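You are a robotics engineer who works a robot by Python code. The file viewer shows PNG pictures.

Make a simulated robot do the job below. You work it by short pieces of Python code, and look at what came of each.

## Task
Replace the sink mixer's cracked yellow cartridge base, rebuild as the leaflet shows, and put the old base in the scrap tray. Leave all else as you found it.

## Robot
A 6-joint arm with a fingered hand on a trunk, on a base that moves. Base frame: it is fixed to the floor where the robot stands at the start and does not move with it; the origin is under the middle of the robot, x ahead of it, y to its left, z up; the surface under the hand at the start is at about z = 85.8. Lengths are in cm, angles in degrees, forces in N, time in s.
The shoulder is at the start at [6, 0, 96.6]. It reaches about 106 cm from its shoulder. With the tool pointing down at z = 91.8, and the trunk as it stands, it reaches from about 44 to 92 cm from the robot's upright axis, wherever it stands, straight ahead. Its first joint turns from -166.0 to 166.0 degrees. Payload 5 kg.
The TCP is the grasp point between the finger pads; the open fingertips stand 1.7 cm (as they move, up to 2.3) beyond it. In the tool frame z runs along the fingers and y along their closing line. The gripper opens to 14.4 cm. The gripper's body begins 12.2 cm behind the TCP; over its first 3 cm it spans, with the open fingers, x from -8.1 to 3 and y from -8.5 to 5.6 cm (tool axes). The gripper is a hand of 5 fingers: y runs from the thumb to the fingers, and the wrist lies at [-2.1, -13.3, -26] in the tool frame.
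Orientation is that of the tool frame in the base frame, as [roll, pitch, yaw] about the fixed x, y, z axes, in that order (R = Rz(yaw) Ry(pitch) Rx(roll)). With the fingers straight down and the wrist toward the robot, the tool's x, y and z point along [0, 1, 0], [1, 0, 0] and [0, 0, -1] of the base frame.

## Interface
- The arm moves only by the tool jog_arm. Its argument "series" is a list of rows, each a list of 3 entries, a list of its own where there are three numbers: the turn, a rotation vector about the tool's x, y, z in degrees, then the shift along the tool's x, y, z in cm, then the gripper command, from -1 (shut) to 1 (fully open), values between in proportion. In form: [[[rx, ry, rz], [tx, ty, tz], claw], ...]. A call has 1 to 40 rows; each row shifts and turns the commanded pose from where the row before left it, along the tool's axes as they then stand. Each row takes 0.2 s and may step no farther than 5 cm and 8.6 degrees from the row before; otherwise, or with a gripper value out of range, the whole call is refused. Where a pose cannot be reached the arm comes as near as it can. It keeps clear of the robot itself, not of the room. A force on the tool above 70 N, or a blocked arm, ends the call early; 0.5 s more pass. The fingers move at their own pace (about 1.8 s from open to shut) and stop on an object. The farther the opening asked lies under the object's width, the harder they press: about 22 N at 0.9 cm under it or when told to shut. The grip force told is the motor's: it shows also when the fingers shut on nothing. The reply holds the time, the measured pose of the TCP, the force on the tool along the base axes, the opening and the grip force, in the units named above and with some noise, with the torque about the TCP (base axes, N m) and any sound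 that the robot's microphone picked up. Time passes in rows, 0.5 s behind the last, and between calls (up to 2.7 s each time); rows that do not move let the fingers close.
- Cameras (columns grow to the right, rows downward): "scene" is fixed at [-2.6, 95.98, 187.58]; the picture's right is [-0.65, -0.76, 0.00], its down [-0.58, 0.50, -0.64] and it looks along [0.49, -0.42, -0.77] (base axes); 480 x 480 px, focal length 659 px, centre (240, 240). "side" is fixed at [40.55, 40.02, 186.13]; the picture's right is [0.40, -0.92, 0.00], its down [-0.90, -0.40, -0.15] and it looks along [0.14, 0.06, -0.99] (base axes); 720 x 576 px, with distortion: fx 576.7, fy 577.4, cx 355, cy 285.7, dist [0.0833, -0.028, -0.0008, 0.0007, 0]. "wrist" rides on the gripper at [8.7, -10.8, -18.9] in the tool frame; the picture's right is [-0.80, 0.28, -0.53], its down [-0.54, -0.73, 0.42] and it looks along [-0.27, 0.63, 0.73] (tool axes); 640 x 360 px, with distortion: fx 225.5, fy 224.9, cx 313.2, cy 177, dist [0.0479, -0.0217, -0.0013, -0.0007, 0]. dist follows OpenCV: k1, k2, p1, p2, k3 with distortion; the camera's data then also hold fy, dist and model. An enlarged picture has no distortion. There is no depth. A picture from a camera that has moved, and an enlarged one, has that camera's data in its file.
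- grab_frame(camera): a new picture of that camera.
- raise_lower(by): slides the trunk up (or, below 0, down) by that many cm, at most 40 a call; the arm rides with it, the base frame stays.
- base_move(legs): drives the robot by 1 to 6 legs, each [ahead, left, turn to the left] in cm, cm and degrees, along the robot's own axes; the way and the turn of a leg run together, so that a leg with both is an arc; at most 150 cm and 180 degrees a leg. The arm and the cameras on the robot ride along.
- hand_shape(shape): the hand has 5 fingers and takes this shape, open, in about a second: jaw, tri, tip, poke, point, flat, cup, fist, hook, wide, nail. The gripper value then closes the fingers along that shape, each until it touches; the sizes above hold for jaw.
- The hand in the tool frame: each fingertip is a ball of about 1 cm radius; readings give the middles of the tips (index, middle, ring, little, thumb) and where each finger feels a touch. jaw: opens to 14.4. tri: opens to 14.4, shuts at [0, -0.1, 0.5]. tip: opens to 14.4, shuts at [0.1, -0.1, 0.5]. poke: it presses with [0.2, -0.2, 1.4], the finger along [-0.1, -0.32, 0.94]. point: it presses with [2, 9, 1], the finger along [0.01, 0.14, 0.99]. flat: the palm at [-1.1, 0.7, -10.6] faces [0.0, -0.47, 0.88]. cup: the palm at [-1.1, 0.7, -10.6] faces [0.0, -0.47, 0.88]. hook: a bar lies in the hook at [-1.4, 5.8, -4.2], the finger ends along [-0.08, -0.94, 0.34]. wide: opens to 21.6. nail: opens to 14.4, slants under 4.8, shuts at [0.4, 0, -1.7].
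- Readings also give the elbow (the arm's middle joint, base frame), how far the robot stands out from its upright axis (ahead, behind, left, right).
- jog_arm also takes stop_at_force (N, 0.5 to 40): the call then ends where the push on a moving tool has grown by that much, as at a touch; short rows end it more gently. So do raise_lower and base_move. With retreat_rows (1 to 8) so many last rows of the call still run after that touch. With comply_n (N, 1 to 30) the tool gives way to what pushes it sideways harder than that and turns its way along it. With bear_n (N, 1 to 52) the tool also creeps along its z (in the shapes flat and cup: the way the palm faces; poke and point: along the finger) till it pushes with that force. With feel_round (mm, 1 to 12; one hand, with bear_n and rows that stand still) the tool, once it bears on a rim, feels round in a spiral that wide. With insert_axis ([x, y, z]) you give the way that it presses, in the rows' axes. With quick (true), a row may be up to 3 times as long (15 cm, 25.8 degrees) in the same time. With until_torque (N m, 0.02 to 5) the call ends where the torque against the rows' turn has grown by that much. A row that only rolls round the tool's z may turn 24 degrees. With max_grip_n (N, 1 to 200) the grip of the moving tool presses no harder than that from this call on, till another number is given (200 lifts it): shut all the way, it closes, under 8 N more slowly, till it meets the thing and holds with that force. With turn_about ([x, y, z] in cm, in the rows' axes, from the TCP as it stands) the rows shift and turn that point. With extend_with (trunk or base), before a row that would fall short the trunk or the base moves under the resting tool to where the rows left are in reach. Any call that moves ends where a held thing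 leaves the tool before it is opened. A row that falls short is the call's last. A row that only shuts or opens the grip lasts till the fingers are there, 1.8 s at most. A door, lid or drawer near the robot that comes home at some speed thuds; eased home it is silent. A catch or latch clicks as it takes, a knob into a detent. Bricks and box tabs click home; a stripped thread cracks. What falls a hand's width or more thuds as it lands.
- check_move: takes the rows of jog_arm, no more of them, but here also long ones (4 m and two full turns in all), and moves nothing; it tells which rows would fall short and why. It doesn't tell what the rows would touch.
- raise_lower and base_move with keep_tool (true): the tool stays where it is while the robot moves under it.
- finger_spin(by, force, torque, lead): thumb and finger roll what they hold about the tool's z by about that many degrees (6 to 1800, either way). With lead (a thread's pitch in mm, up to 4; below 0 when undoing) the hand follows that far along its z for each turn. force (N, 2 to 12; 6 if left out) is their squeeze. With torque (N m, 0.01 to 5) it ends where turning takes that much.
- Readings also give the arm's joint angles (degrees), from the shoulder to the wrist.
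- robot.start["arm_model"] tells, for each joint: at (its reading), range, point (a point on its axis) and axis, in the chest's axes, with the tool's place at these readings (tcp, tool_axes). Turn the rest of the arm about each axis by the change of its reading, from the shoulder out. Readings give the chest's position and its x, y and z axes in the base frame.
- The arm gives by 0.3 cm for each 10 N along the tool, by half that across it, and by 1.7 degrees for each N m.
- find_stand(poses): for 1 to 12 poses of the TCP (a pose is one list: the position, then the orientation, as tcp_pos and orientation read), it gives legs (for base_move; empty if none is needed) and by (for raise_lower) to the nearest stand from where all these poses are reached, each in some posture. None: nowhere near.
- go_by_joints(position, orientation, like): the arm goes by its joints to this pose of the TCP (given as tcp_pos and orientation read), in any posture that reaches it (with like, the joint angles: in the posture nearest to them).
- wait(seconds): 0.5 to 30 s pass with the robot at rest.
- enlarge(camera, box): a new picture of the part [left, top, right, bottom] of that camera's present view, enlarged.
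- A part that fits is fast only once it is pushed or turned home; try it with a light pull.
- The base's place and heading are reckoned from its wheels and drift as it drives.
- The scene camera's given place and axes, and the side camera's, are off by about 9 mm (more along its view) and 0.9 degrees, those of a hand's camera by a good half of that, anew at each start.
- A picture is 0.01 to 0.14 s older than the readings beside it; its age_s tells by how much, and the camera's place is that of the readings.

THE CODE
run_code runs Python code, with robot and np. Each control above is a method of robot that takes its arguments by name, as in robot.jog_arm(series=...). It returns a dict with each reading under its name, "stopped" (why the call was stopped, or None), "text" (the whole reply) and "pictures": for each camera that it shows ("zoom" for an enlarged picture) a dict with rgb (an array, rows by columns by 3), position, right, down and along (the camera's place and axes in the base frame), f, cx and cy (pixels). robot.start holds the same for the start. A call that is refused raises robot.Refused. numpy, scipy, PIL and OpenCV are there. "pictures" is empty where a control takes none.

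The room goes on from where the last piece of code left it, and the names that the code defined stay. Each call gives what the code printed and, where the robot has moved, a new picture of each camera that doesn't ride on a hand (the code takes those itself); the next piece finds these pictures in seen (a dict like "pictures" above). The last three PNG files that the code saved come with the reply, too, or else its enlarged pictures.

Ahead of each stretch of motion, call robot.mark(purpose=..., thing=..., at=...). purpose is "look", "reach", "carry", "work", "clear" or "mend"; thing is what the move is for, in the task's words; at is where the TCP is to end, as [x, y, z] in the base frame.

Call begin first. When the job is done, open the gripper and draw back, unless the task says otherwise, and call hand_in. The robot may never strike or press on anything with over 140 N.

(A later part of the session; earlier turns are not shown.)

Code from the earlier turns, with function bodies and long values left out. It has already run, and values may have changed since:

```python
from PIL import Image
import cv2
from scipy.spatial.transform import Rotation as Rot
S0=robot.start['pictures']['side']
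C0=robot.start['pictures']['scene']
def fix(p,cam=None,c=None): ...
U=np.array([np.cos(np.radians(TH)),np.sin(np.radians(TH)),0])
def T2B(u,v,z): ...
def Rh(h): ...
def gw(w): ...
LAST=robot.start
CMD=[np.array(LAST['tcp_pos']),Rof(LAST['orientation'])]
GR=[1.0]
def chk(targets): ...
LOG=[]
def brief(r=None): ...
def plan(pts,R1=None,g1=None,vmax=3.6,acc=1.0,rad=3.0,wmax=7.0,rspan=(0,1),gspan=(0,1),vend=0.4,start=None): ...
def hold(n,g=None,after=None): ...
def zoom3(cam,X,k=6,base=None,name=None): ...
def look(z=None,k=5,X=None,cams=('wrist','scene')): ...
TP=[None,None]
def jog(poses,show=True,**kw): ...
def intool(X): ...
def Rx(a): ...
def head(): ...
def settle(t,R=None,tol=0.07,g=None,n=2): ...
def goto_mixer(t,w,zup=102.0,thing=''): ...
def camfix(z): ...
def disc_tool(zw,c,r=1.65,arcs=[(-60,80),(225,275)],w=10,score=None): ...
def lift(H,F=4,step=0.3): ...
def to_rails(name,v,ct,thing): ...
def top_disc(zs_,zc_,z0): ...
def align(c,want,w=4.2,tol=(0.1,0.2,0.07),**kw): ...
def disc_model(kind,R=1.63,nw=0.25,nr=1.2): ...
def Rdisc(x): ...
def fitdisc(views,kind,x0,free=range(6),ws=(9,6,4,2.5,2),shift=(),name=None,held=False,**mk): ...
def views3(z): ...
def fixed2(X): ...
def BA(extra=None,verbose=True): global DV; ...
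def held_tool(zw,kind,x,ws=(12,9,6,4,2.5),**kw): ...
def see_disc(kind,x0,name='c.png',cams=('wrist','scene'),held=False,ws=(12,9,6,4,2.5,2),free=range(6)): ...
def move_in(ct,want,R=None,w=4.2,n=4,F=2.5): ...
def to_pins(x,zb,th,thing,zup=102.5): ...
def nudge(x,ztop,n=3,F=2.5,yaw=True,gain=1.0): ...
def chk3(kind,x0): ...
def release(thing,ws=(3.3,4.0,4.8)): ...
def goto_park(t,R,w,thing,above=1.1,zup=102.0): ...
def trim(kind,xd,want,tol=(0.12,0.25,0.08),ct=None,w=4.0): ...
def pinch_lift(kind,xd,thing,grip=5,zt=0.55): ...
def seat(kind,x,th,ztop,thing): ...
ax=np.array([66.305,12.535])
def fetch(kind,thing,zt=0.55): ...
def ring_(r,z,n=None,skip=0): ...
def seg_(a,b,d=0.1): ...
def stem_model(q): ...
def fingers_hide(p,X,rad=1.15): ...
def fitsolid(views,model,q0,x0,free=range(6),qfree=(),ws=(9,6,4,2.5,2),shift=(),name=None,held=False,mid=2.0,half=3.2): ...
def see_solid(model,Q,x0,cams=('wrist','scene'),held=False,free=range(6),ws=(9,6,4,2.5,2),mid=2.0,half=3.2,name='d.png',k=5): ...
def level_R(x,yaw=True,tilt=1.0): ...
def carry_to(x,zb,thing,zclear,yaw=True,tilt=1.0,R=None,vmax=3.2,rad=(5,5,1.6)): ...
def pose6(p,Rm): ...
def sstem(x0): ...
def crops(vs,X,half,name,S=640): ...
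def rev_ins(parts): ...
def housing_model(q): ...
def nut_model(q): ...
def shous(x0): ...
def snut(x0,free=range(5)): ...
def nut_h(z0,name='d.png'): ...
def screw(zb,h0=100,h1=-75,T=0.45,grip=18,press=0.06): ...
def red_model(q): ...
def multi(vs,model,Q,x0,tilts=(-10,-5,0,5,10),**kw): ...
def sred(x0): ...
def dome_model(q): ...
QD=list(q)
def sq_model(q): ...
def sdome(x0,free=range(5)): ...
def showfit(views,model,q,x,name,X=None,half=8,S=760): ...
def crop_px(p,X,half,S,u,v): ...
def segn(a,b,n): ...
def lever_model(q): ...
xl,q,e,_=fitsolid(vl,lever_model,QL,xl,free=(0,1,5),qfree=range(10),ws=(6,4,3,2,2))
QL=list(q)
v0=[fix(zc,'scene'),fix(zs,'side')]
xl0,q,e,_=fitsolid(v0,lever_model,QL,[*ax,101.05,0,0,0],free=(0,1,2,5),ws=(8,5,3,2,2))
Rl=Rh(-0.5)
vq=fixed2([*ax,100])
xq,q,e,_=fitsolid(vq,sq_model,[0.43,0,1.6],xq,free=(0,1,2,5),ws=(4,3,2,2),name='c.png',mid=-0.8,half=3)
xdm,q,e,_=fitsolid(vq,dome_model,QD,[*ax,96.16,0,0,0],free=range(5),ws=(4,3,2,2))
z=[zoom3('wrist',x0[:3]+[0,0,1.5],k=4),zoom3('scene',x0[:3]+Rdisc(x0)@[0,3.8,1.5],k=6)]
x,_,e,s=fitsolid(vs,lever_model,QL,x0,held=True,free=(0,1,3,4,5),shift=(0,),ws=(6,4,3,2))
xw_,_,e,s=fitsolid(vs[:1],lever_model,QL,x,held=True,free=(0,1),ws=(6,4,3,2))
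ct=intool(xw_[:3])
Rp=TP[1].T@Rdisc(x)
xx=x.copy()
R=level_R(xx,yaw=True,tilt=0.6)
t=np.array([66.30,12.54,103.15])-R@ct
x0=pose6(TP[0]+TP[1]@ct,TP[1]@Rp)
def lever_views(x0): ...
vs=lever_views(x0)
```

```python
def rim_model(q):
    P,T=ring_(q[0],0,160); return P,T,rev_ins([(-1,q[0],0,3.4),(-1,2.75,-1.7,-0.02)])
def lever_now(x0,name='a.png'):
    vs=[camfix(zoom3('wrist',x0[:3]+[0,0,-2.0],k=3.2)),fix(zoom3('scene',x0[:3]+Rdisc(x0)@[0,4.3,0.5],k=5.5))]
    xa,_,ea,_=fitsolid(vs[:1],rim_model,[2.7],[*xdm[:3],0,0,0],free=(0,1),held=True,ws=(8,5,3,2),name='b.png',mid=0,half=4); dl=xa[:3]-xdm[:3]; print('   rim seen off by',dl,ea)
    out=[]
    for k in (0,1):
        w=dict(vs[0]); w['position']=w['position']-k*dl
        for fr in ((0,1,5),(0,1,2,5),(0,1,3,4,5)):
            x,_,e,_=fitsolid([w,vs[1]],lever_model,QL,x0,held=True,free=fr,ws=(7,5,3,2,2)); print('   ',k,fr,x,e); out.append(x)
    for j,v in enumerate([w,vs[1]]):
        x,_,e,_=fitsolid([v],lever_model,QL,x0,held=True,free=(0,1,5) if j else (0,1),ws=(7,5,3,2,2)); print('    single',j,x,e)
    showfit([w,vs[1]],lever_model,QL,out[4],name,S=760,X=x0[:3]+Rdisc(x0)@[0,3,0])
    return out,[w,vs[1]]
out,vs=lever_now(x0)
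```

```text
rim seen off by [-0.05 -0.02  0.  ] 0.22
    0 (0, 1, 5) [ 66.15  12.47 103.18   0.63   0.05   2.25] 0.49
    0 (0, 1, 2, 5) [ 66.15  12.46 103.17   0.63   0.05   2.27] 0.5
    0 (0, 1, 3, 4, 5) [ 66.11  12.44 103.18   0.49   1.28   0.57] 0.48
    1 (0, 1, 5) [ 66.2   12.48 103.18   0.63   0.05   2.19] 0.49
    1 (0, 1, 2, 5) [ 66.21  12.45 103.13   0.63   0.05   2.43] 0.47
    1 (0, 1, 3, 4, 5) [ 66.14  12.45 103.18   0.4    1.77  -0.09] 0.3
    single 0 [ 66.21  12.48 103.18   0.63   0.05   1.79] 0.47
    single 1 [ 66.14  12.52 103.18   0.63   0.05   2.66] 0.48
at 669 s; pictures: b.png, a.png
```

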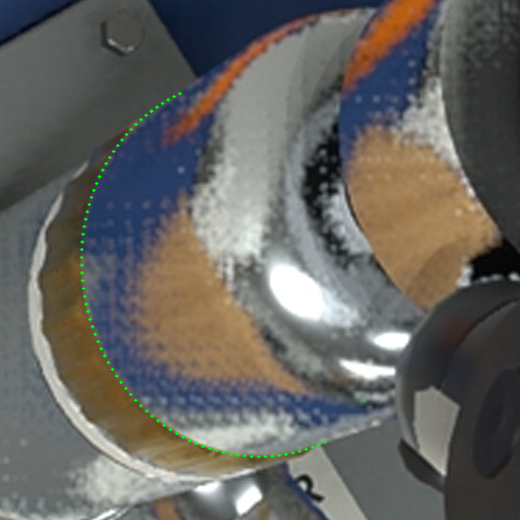

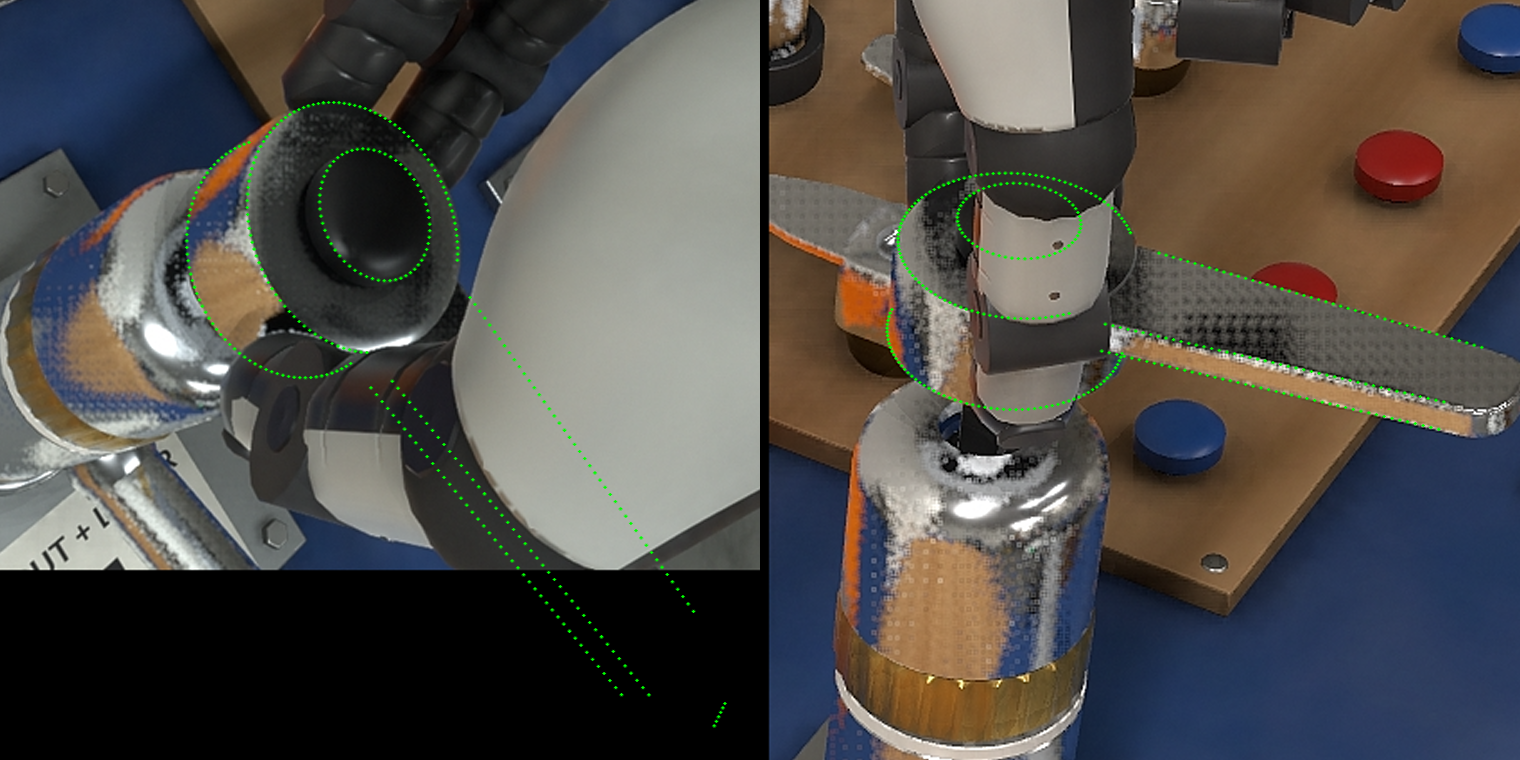

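```python
robot.mark(purpose='work',thing='lever',at=[*(CMD[0][:2]+[0.1,0.06]),102.8])
xe=np.array([66.16,12.46,103.17,0.4,1.25,0.5]); ct=intool(xe[:3]); Rp=TP[1].T@Rdisc(xe)
xx=xe.copy(); xx[5]-=1.5; R=level_R(xx,yaw=True,tilt=0.85); p0=CMD[0].copy(); sq=np.array([66.305,12.54])
d=np.r_[0.7*(sq-xe[:2]),102.78-xe[2]]+(CMD[1]-R)@ct
r=jog([(p0+d*a,CMD[1]@Rot.from_rotvec(a*Rot.from_matrix(CMD[1].T@R).as_rotvec()).as_matrix(),-1) for a in (0.35,0.7,1)],stop_at_force=3)
x0=pose6(TP[0]+TP[1]@ct,TP[1]@Rp); print(x0)
out,vs=lever_now(x0)
```

```text
t 670.3 tcp [66.02, 12.59, 104.58] ori [179.1, 0.4, 46.7] F [0.4, 0.4, -1.1] M [0.0, 0.01, 0.0] w 4.08 gf 18.5 stop None
    fingertips: [[1.27, 3.18, 0.57], [-1.32, 2.93, 0.42], [-3.6, -0.62, -9.33], [-5.28, -0.74, -9.96], [-0.02, -3.21, 0.38]]
    touch: [[0.98, 2.52, 0.57], [-0.95, 2.37, 0.55], -, -, [0.11, -2.35, 0.42]]
    joint angles: [-22.8, 12.6, 0.0, 82.5, -61.1, 85.1, 49.1]
    joints allow a turn about the tool's z of: [60.0, -160.0]
    cmd [ 66.14  12.54 104.54] true [ 66.12  12.61 104.58] dT [-0.    0.07  0.04] drot [-0.01 -0.06 -0.27]
[ 66.38  12.67 102.79   0.05  -0.05   1.07]
   rim seen off by [-0.01  0.07  0.  ] 0.26
    0 (0, 1, 5) [ 66.33  12.62 102.79   0.05  -0.05   1.68] 0.28
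    0 (0, 1, 2, 5) [ 66.32  12.67 102.86   0.05  -0.05   1.41] 0.28
    0 (0, 1, 3, 4, 5) [ 66.34  12.62 102.79  -0.02  -0.32   2.03] 0.28
    1 (0, 1, 5) [ 66.35  12.57 102.79   0.05  -0.05   1.26] 0.27
    1 (0, 1, 2, 5) [ 66.34  12.58 102.8    0.05  -0.05   1.21] 0.28
    1 (0, 1, 3, 4, 5) [ 66.36  12.57 102.79   0.05  -0.29   1.58] 0.44
    single 0 [ 66.35  12.57 102.79   0.05  -0.05   1.07] 0.26
    single 1 [ 66.33  12.59 102.79   0.05  -0.05   1.46] 0.42
at 670 s; pictures: scene, side, b.png, a.png
```

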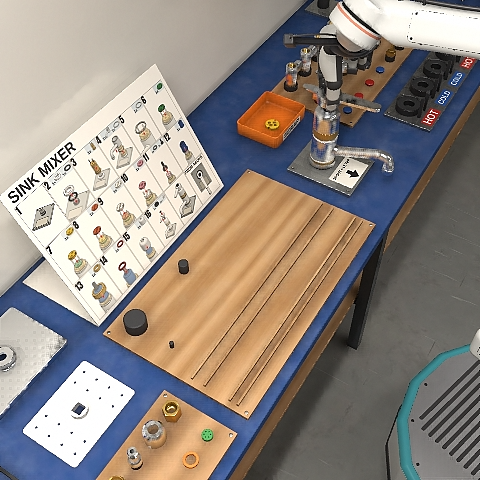

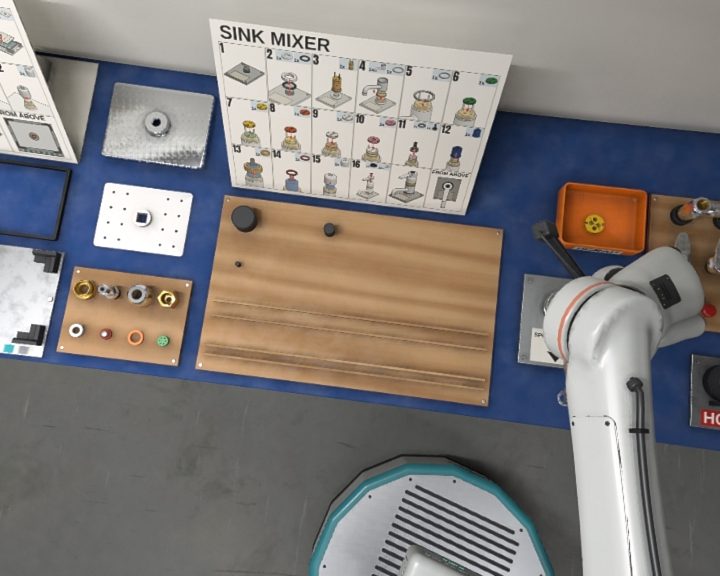

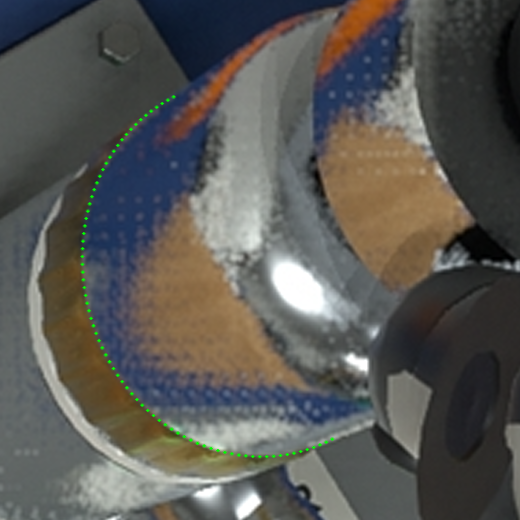

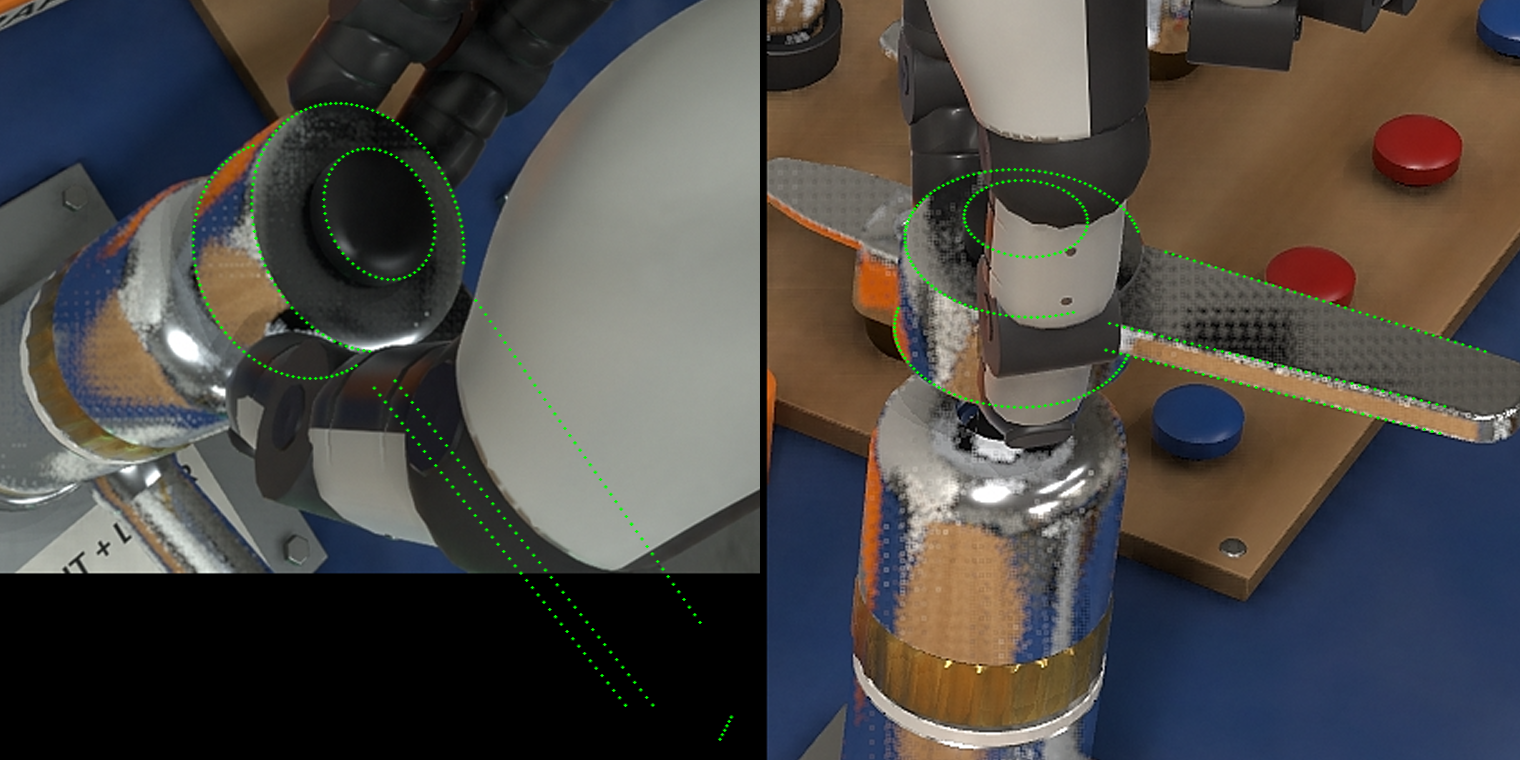

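```python
xe=np.array([66.345,12.58,102.8,0.05,-0.1,1.3]); ct=intool(xe[:3]); Rp=TP[1].T@Rdisc(xe)
p0=CMD[0].copy(); d=np.r_[0.5*(sq-xe[:2]),0]
r=jog([(p0+d+[0,0,-dz],CMD[1],-1) for dz in (0.12,0.25,0.4,0.6,0.85,1.1,1.35,1.55,1.72,1.88,2.0)],stop_at_force=6)
x0=pose6(TP[0]+TP[1]@ct,TP[1]@Rp); print(x0)
out,vs=lever_now(x0)
```

```text
t 672.7 tcp [66.17, 12.59, 102.84] ori [179.1, 0.3, 47.2] F [-0.4, 1.0, 2.1] M [0.04, 0.02, 0.02] w 4.08 gf 18.0 stop None
    fingertips: [[1.27, 3.18, 0.57], [-1.32, 2.93, 0.42], [-3.6, -0.62, -9.33], [-5.28, -0.74, -9.96], [-0.02, -3.21, 0.38]]
    touch: [[0.97, 2.36, 0.57], [-0.92, 2.41, 0.47], -, -, [0.06, -2.45, 0.46]]
    joint angles: [-22.7, 12.6, 0.0, 85.0, -60.4, 82.1, 51.2]
    joints allow a turn about the tool's z of: [60.0, -160.0]
    heard: snap
    cmd [ 66.13  12.51 102.54] true [ 66.16  12.58 102.82] dT [0.06 0.05 0.28] drot [ 0.02 -0.05  0.22]
[ 66.39  12.55 101.05   0.07  -0.09   1.79]
   rim seen off by [-0.01  0.05  0.  ] 0.22
    0 (0, 1, 5) [ 66.38  12.57 101.05   0.07  -0.09   2.04] 0.26
    0 (0, 1, 2, 5) [ 66.36  12.64 101.13   0.07  -0.09   1.79] 0.27
    0 (0, 1, 3, 4, 5) [ 66.39  12.6  101.05   0.4   -0.57   2.65] 0.28
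    1 (0, 1, 5) [ 66.39  12.53 101.05   0.07  -0.09   1.69] 0.25
    1 (0, 1, 2, 5) [ 66.38  12.56 101.08   0.07  -0.09   1.58] 0.26
    1 (0, 1, 3, 4, 5) [ 66.41  12.57 101.05   0.5   -0.65   2.47] 0.27
    single 0 [ 66.39  12.53 101.05   0.07  -0.09   1.79] 0.26
    single 1 [ 66.4   12.55 101.05   0.07  -0.09   1.76] 0.26
at 673 s; pictures: scene, side, b.png, a.png
```

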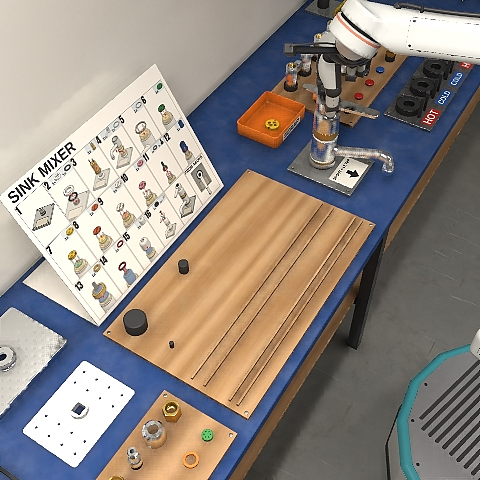

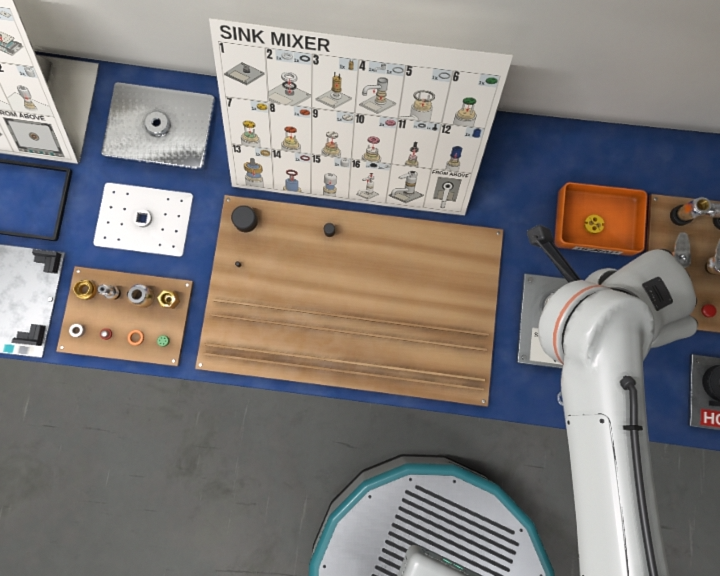

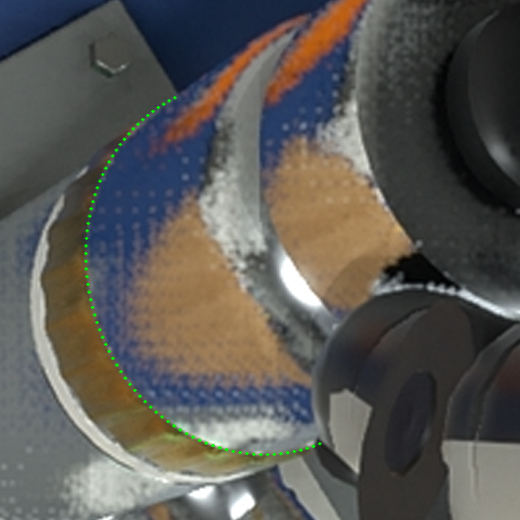

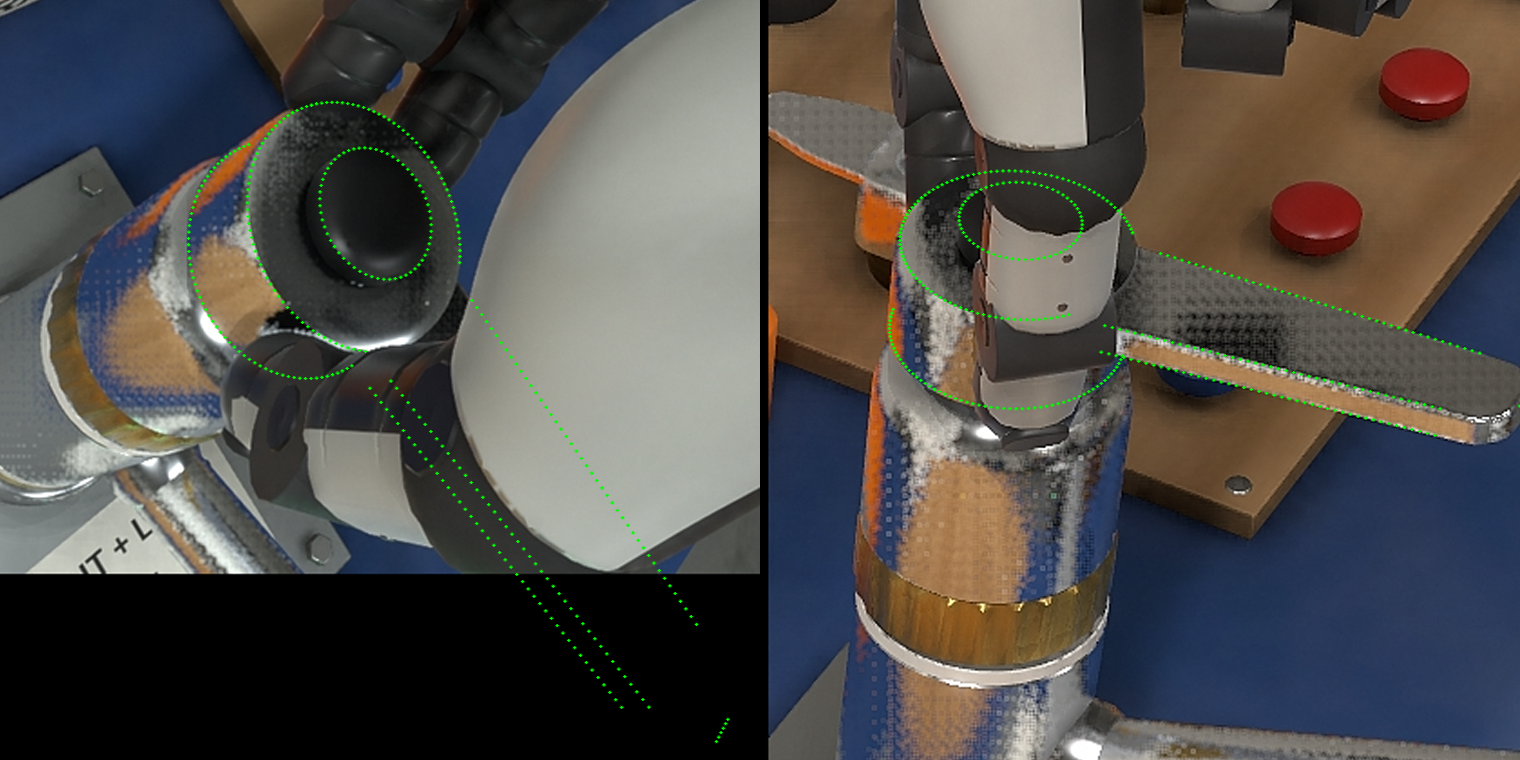

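```python
p0=CMD[0].copy()
r=jog([(p0+[0,0,-dz],CMD[1],-1) for dz in (0.1,0.2,0.3,0.4)],stop_at_force=7)
p0=CMD[0].copy()
r=jog([(p0+[0,0,dz],CMD[1],-1) for dz in (0.1,0.2,0.3,0.4,0.5,0.6,0.7)],stop_at_force=5)
x0=pose6(TP[0]+TP[1]@ct,TP[1]@Rp); print(x0)
out,vs=lever_now(x0)
```

```text
command moved by [-0.01 -0.03  0.55] 0.03
t 674.4 tcp [66.15, 12.62, 102.83] ori [179.2, 0.2, 47.1] F [-1.0, 0.1, 1.8] M [0.04, -0.01, -0.02] w 4.08 gf 17.6 stop stopped in row 4: the force on the tool changed by as much as was asked; the commanded pose now lies on the row's line, as far along as the tool got
    fingertips: [[1.27, 3.18, 0.57], [-1.32, 2.93, 0.42], [-3.6, -0.62, -9.33], [-5.28, -0.74, -9.96], [-0.02, -3.21, 0.38]]
    touch: [[0.98, 2.38, 0.6], [-0.89, 2.44, 0.52], -, -, [0.16, -2.38, 0.34]]
    joint angles: [-22.6, 12.5, 0.0, 85.1, -60.2, 82.0, 51.3]
    joints allow a turn about the tool's z of: [60.0, -160.0]
    stopped in row 4: the force on the tool changed by as much as was asked; the commanded pose now lies on the row's line, as far along as the tool got
    cmd [ 66.12  12.49 102.69] true [ 66.17  12.65 102.86] dT [0.09 0.15 0.17] drot [ 0.22 -0.11  0.18]
    command moved by [-0.    0.02 -0.34] 0.0
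t 676.3 tcp [66.16, 12.51, 103.04] ori [179.2, 0.3, 47.1] F [-1.7, 0.7, -3.5] M [0.05, 0.03, 0.04] w 4.06 gf 17.7 stop stopped in row 7: the force on the tool changed by as much as was asked; the commanded pose now lies on the row's line, as far along as the tool got
    fingertips: [[1.27, 3.18, 0.57], [-1.35, 3.0, 0.63], [-3.6, -0.62, -9.33], [-5.28, -0.74, -9.96], [-0.02, -3.21, 0.38]]
    touch: [[0.97, 2.42, 0.6], [-0.92, 2.48, 0.48], -, -, [0.14, -2.39, 0.44]]
    joint angles: [-22.6, 12.6, 0.0, 84.7, -60.2, 82.3, 50.9]
    joints allow a turn about the tool's z of: [60.0, -160.0]
    stopped in row 7: the force on the tool changed by as much as was asked; the commanded pose now lies on the row's line, as far along as the tool got
    cmd [ 66.12  12.51 103.05] true [ 66.19  12.59 103.01] dT [ 0.1   0.06 -0.04] drot [ 0.23 -0.02  0.14]
[ 66.42  12.57 101.24   0.27  -0.08   1.71]
   rim seen off by [ 0.   -0.03  0.  ] 0.03
    0 (0, 1, 5) [ 66.39  12.65 101.24   0.27  -0.08   2.08] 0.49
    0 (0, 1, 2, 5) [ 66.4   12.61 101.19   0.27  -0.08   2.25] 0.26
    0 (0, 1, 3, 4, 5) [ 66.38  12.67 101.24   0.71  -0.08   2.08] 0.28
    1 (0, 1, 5) [ 66.39  12.67 101.24   0.27  -0.08   2.22] 0.27
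    1 (0, 1, 2, 5) [ 66.39  12.64 101.2    0.27  -0.08   2.32] 0.29
    1 (0, 1, 3, 4, 5) [ 66.36  12.68 101.24   0.69   0.36   1.66] 0.26
    single 0 [ 66.39  12.66 101.24   0.27  -0.08   1.71] 0.49
    single 1 [ 66.34  12.68 101.24   0.27  -0.08   2.46] 0.29
at 676 s; pictures: scene, side, b.png, a.png
```

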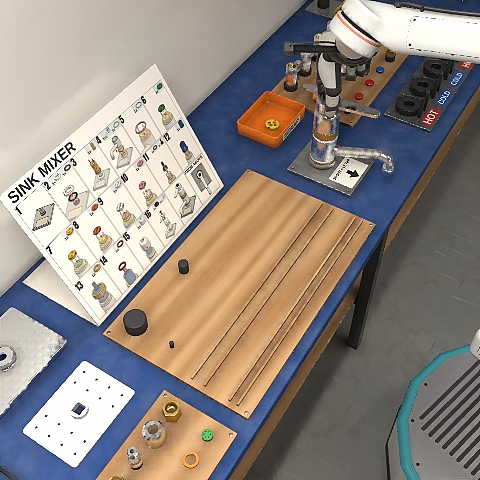

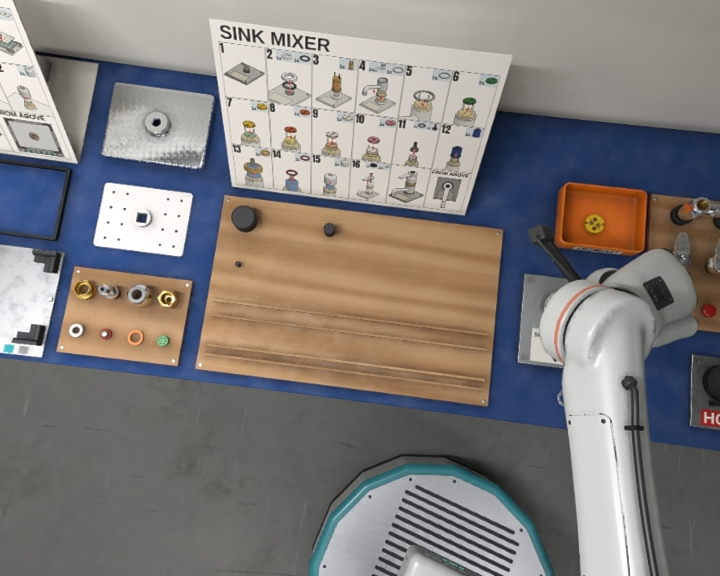

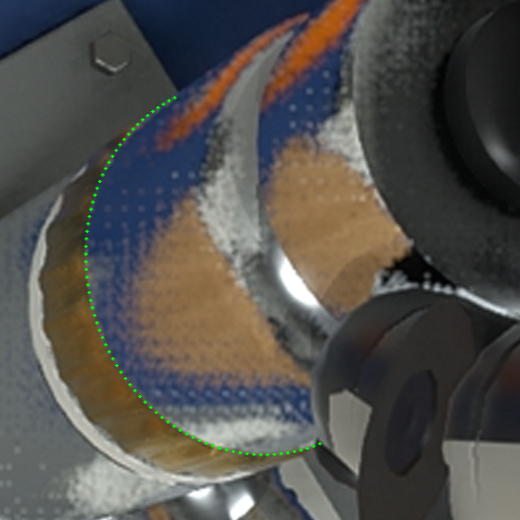

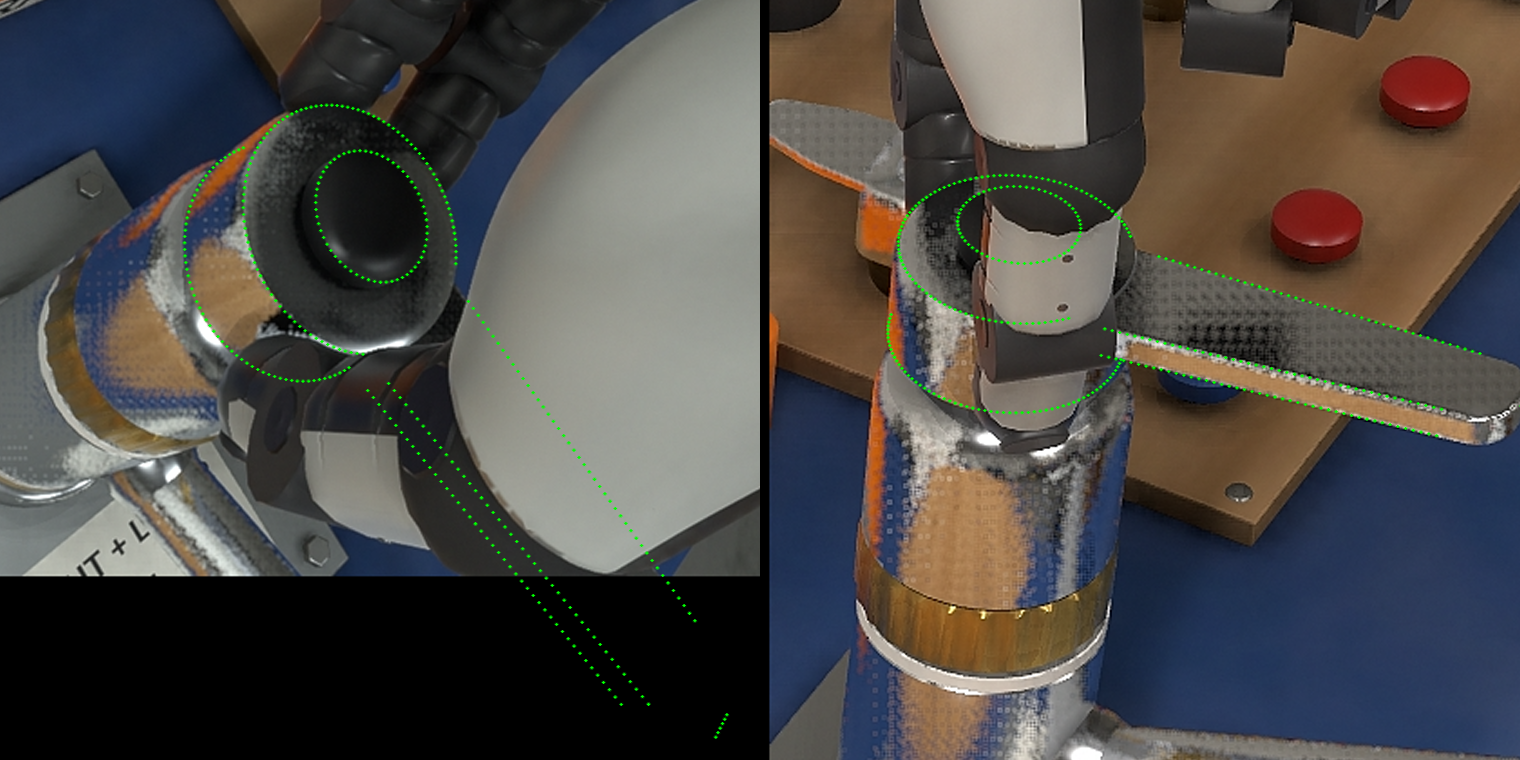

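```python
tb=np.array([52.0,1.0,116.0]); Rb=Rh(0)
print(chk([(np.array([66.1,12.5,110.0]),CMD[1]),(tb,Rb)]))
robot.mark(purpose='clear',thing='lever',at=tb.tolist())
p0=CMD[0]+[0,0,-0.25]
o=[(p0,CMD[1],-1)]+[(p0,CMD[1],gw(w)) for w in (4.6,5.5,6.4)]; GR[0]=gw(6.4)
jog(o+plan([p0+[0,0,9.5],tb],Rb,1.0,rad=4,acc=0.8,rspan=(0.3,1),gspan=(0.25,0.9),start=(p0,CMD[1])))
Xl=np.array([*ax,101])-3.5*U; vf=[fix(zoom3('scene',Xl,k=4.5)),fix(zoom3('side',Xl,k=6))]
xf,q,e,_=fitsolid(vf,lever_model,QL,[*ax,101.05,0,0,1.5],ws=(6,4,3,2,2)); print('lever',xf,e,'was',xl0)
xfd,q,e,_=fitsolid(vf,rim_model,[2.7],[*ax,96.16,0,0,0],free=(0,1,2),ws=(4,3,2,2)); print('dome',xfd,e)
xfd,q,e,_=fitsolid(v0,rim_model,[2.7],[*ax,96.16,0,0,0],free=(0,1,2),ws=(4,3,2,2)); print('dome was',xfd,e)
Xc=np.array([*ax,96])-4*U
crops([v0[0],vf[0]],Xc,11,'a.png',S=720); crops([v0[1],vf[1]],Xc,11,'b.png',S=720)
```

```text
every row is in reach
fingertips at the last pose, as now bent (base frame): [[55.1, 2.2, 115.4], [55.0, -0.3, 115.4], [51.4, -2.6, 125.3], [51.2, -4.3, 126.0], [48.8, 1.0, 115.6]]
t 681.7 tcp [52.06, 1.03, 115.98] ori [179.8, -0.1, 89.8] F [-1.1, 0.0, -0.3] M [-0.01, 0.02, 0.01] w 13.78 gf 0.0 stop None
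    fingertips: [[1.22, 8.04, 0.57], [-1.19, 8.19, 0.61], [-3.53, -1.03, -7.92], [-5.02, -1.2, -8.8], [-0.01, -8.28, 0.34]]
    joint angles: [2.0, -18.0, 0.0, 98.4, -19.2, 73.6, -22.5]
    joints allow a turn about the tool's z of: [100.0, -100.0]
    cmd [ 52.01   1.   116.01] true [ 52.01   1.11 115.99] dT [ 0.03  0.11 -0.02] drot [ 0.06 -0.17 -0.14]
lever [ 66.34  12.55 101.04   0.7    0.01   1.35] 0.26 was [ 66.29  12.55 101.04   0.     0.     0.36]
dome [66.34 12.52 96.15  0.    0.    0.  ] 0.24
dome was [66.32 12.56 96.14  0.    0.    0.  ] 0.21
at 682 s; pictures: scene, side, a.png, b.png
```

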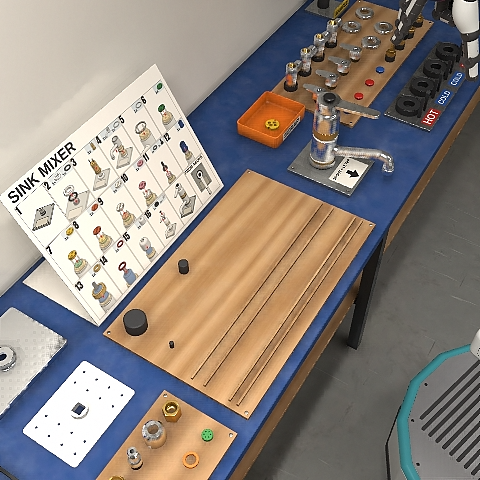

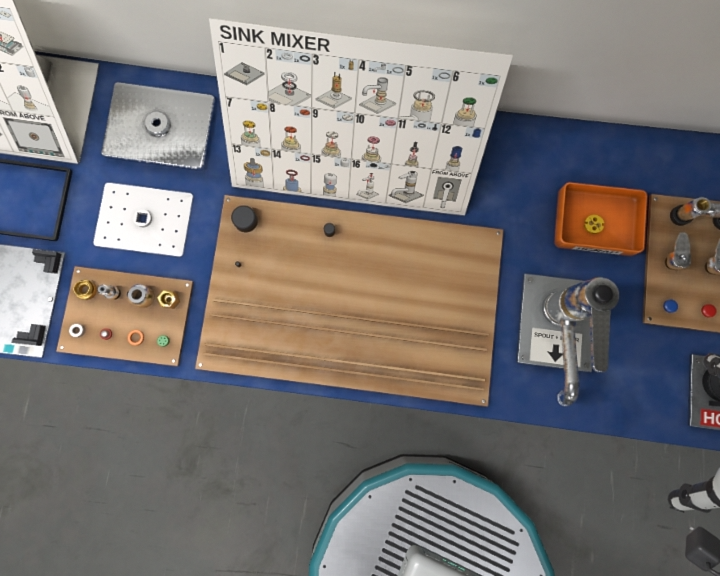

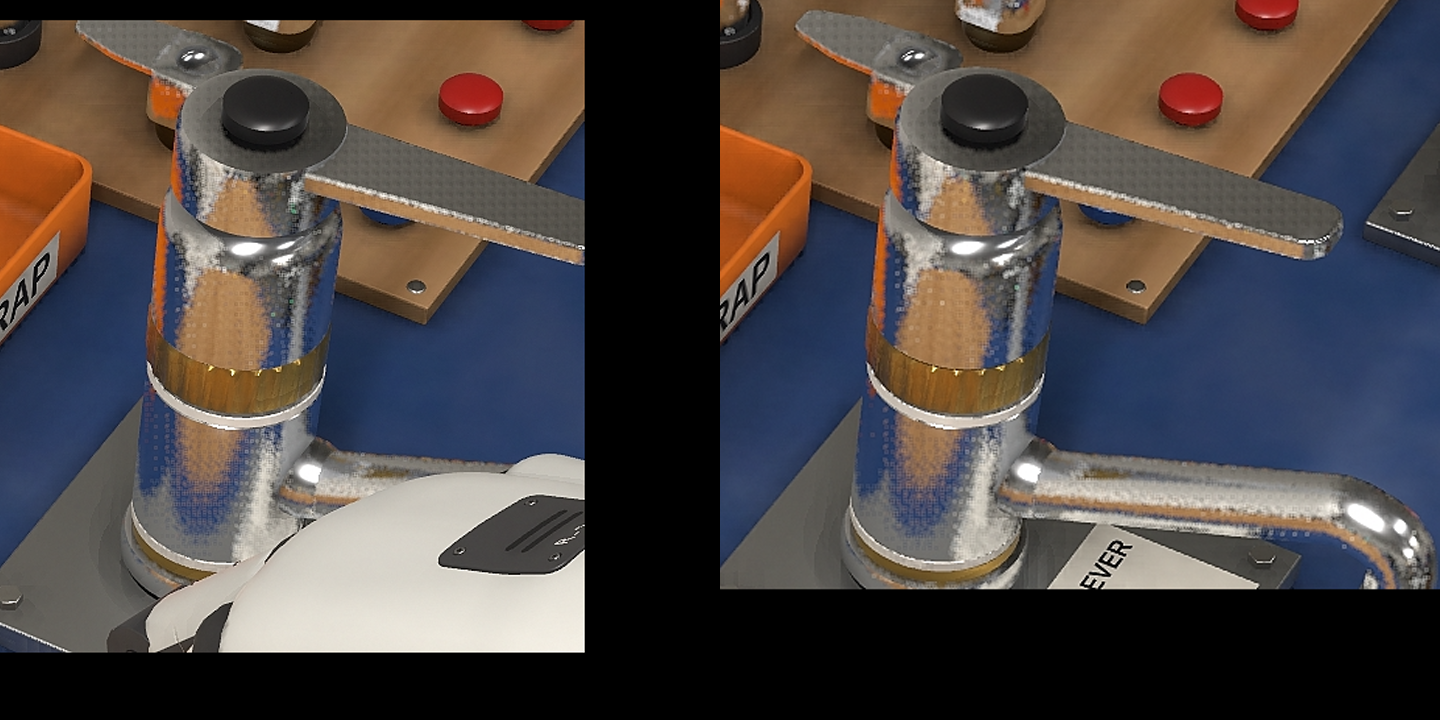

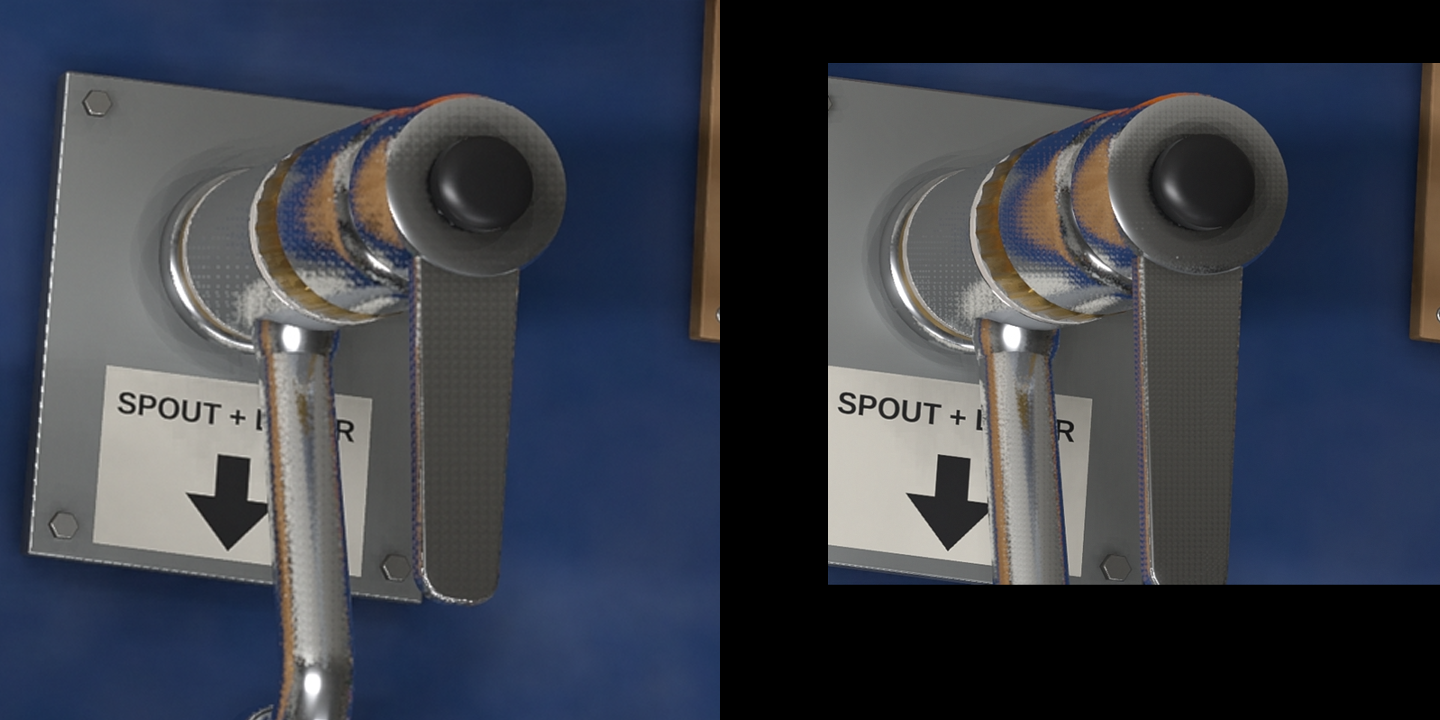

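```python
now_s=robot.grab_frame(camera='side')['pictures']['side']; now_c=robot.grab_frame(camera='scene')['pictures']['scene']
a=np.hstack([S0['rgb'],now_s['rgb']]); b=np.hstack([cv2.resize(C0['rgb'],(720,720)),cv2.resize(now_c['rgb'],(720,720))])
Image.fromarray(np.vstack([a,b]).astype(np.uint8)).save('a.png')
zl=robot.enlarge(camera='side',box=[210,20,510,220])['pictures']['zoom']; Image.fromarray(cv2.resize(zl['rgb'],None,fx=2,fy=2,interpolation=cv2.INTER_CUBIC)).save('b.png')
zt=robot.enlarge(camera='side',box=[545,175,655,263])['pictures']['zoom']; Image.fromarray(zt['rgb']).save('c.png')
print([ (l['clock'],s) for l in LOG for s in l['text'].split('\n') if s.startswith('heard')])
print(max(np.linalg.norm(l['ft_force']) for l in LOG))
```

```text
[(10.6, 'heard: pop'), (29.5, 'heard: pop'), (650.7, 'heard: snap'), (672.7, 'heard: snap')]
9.424966843443006
at 682 s; pictures: a.png, b.png, c.png
```

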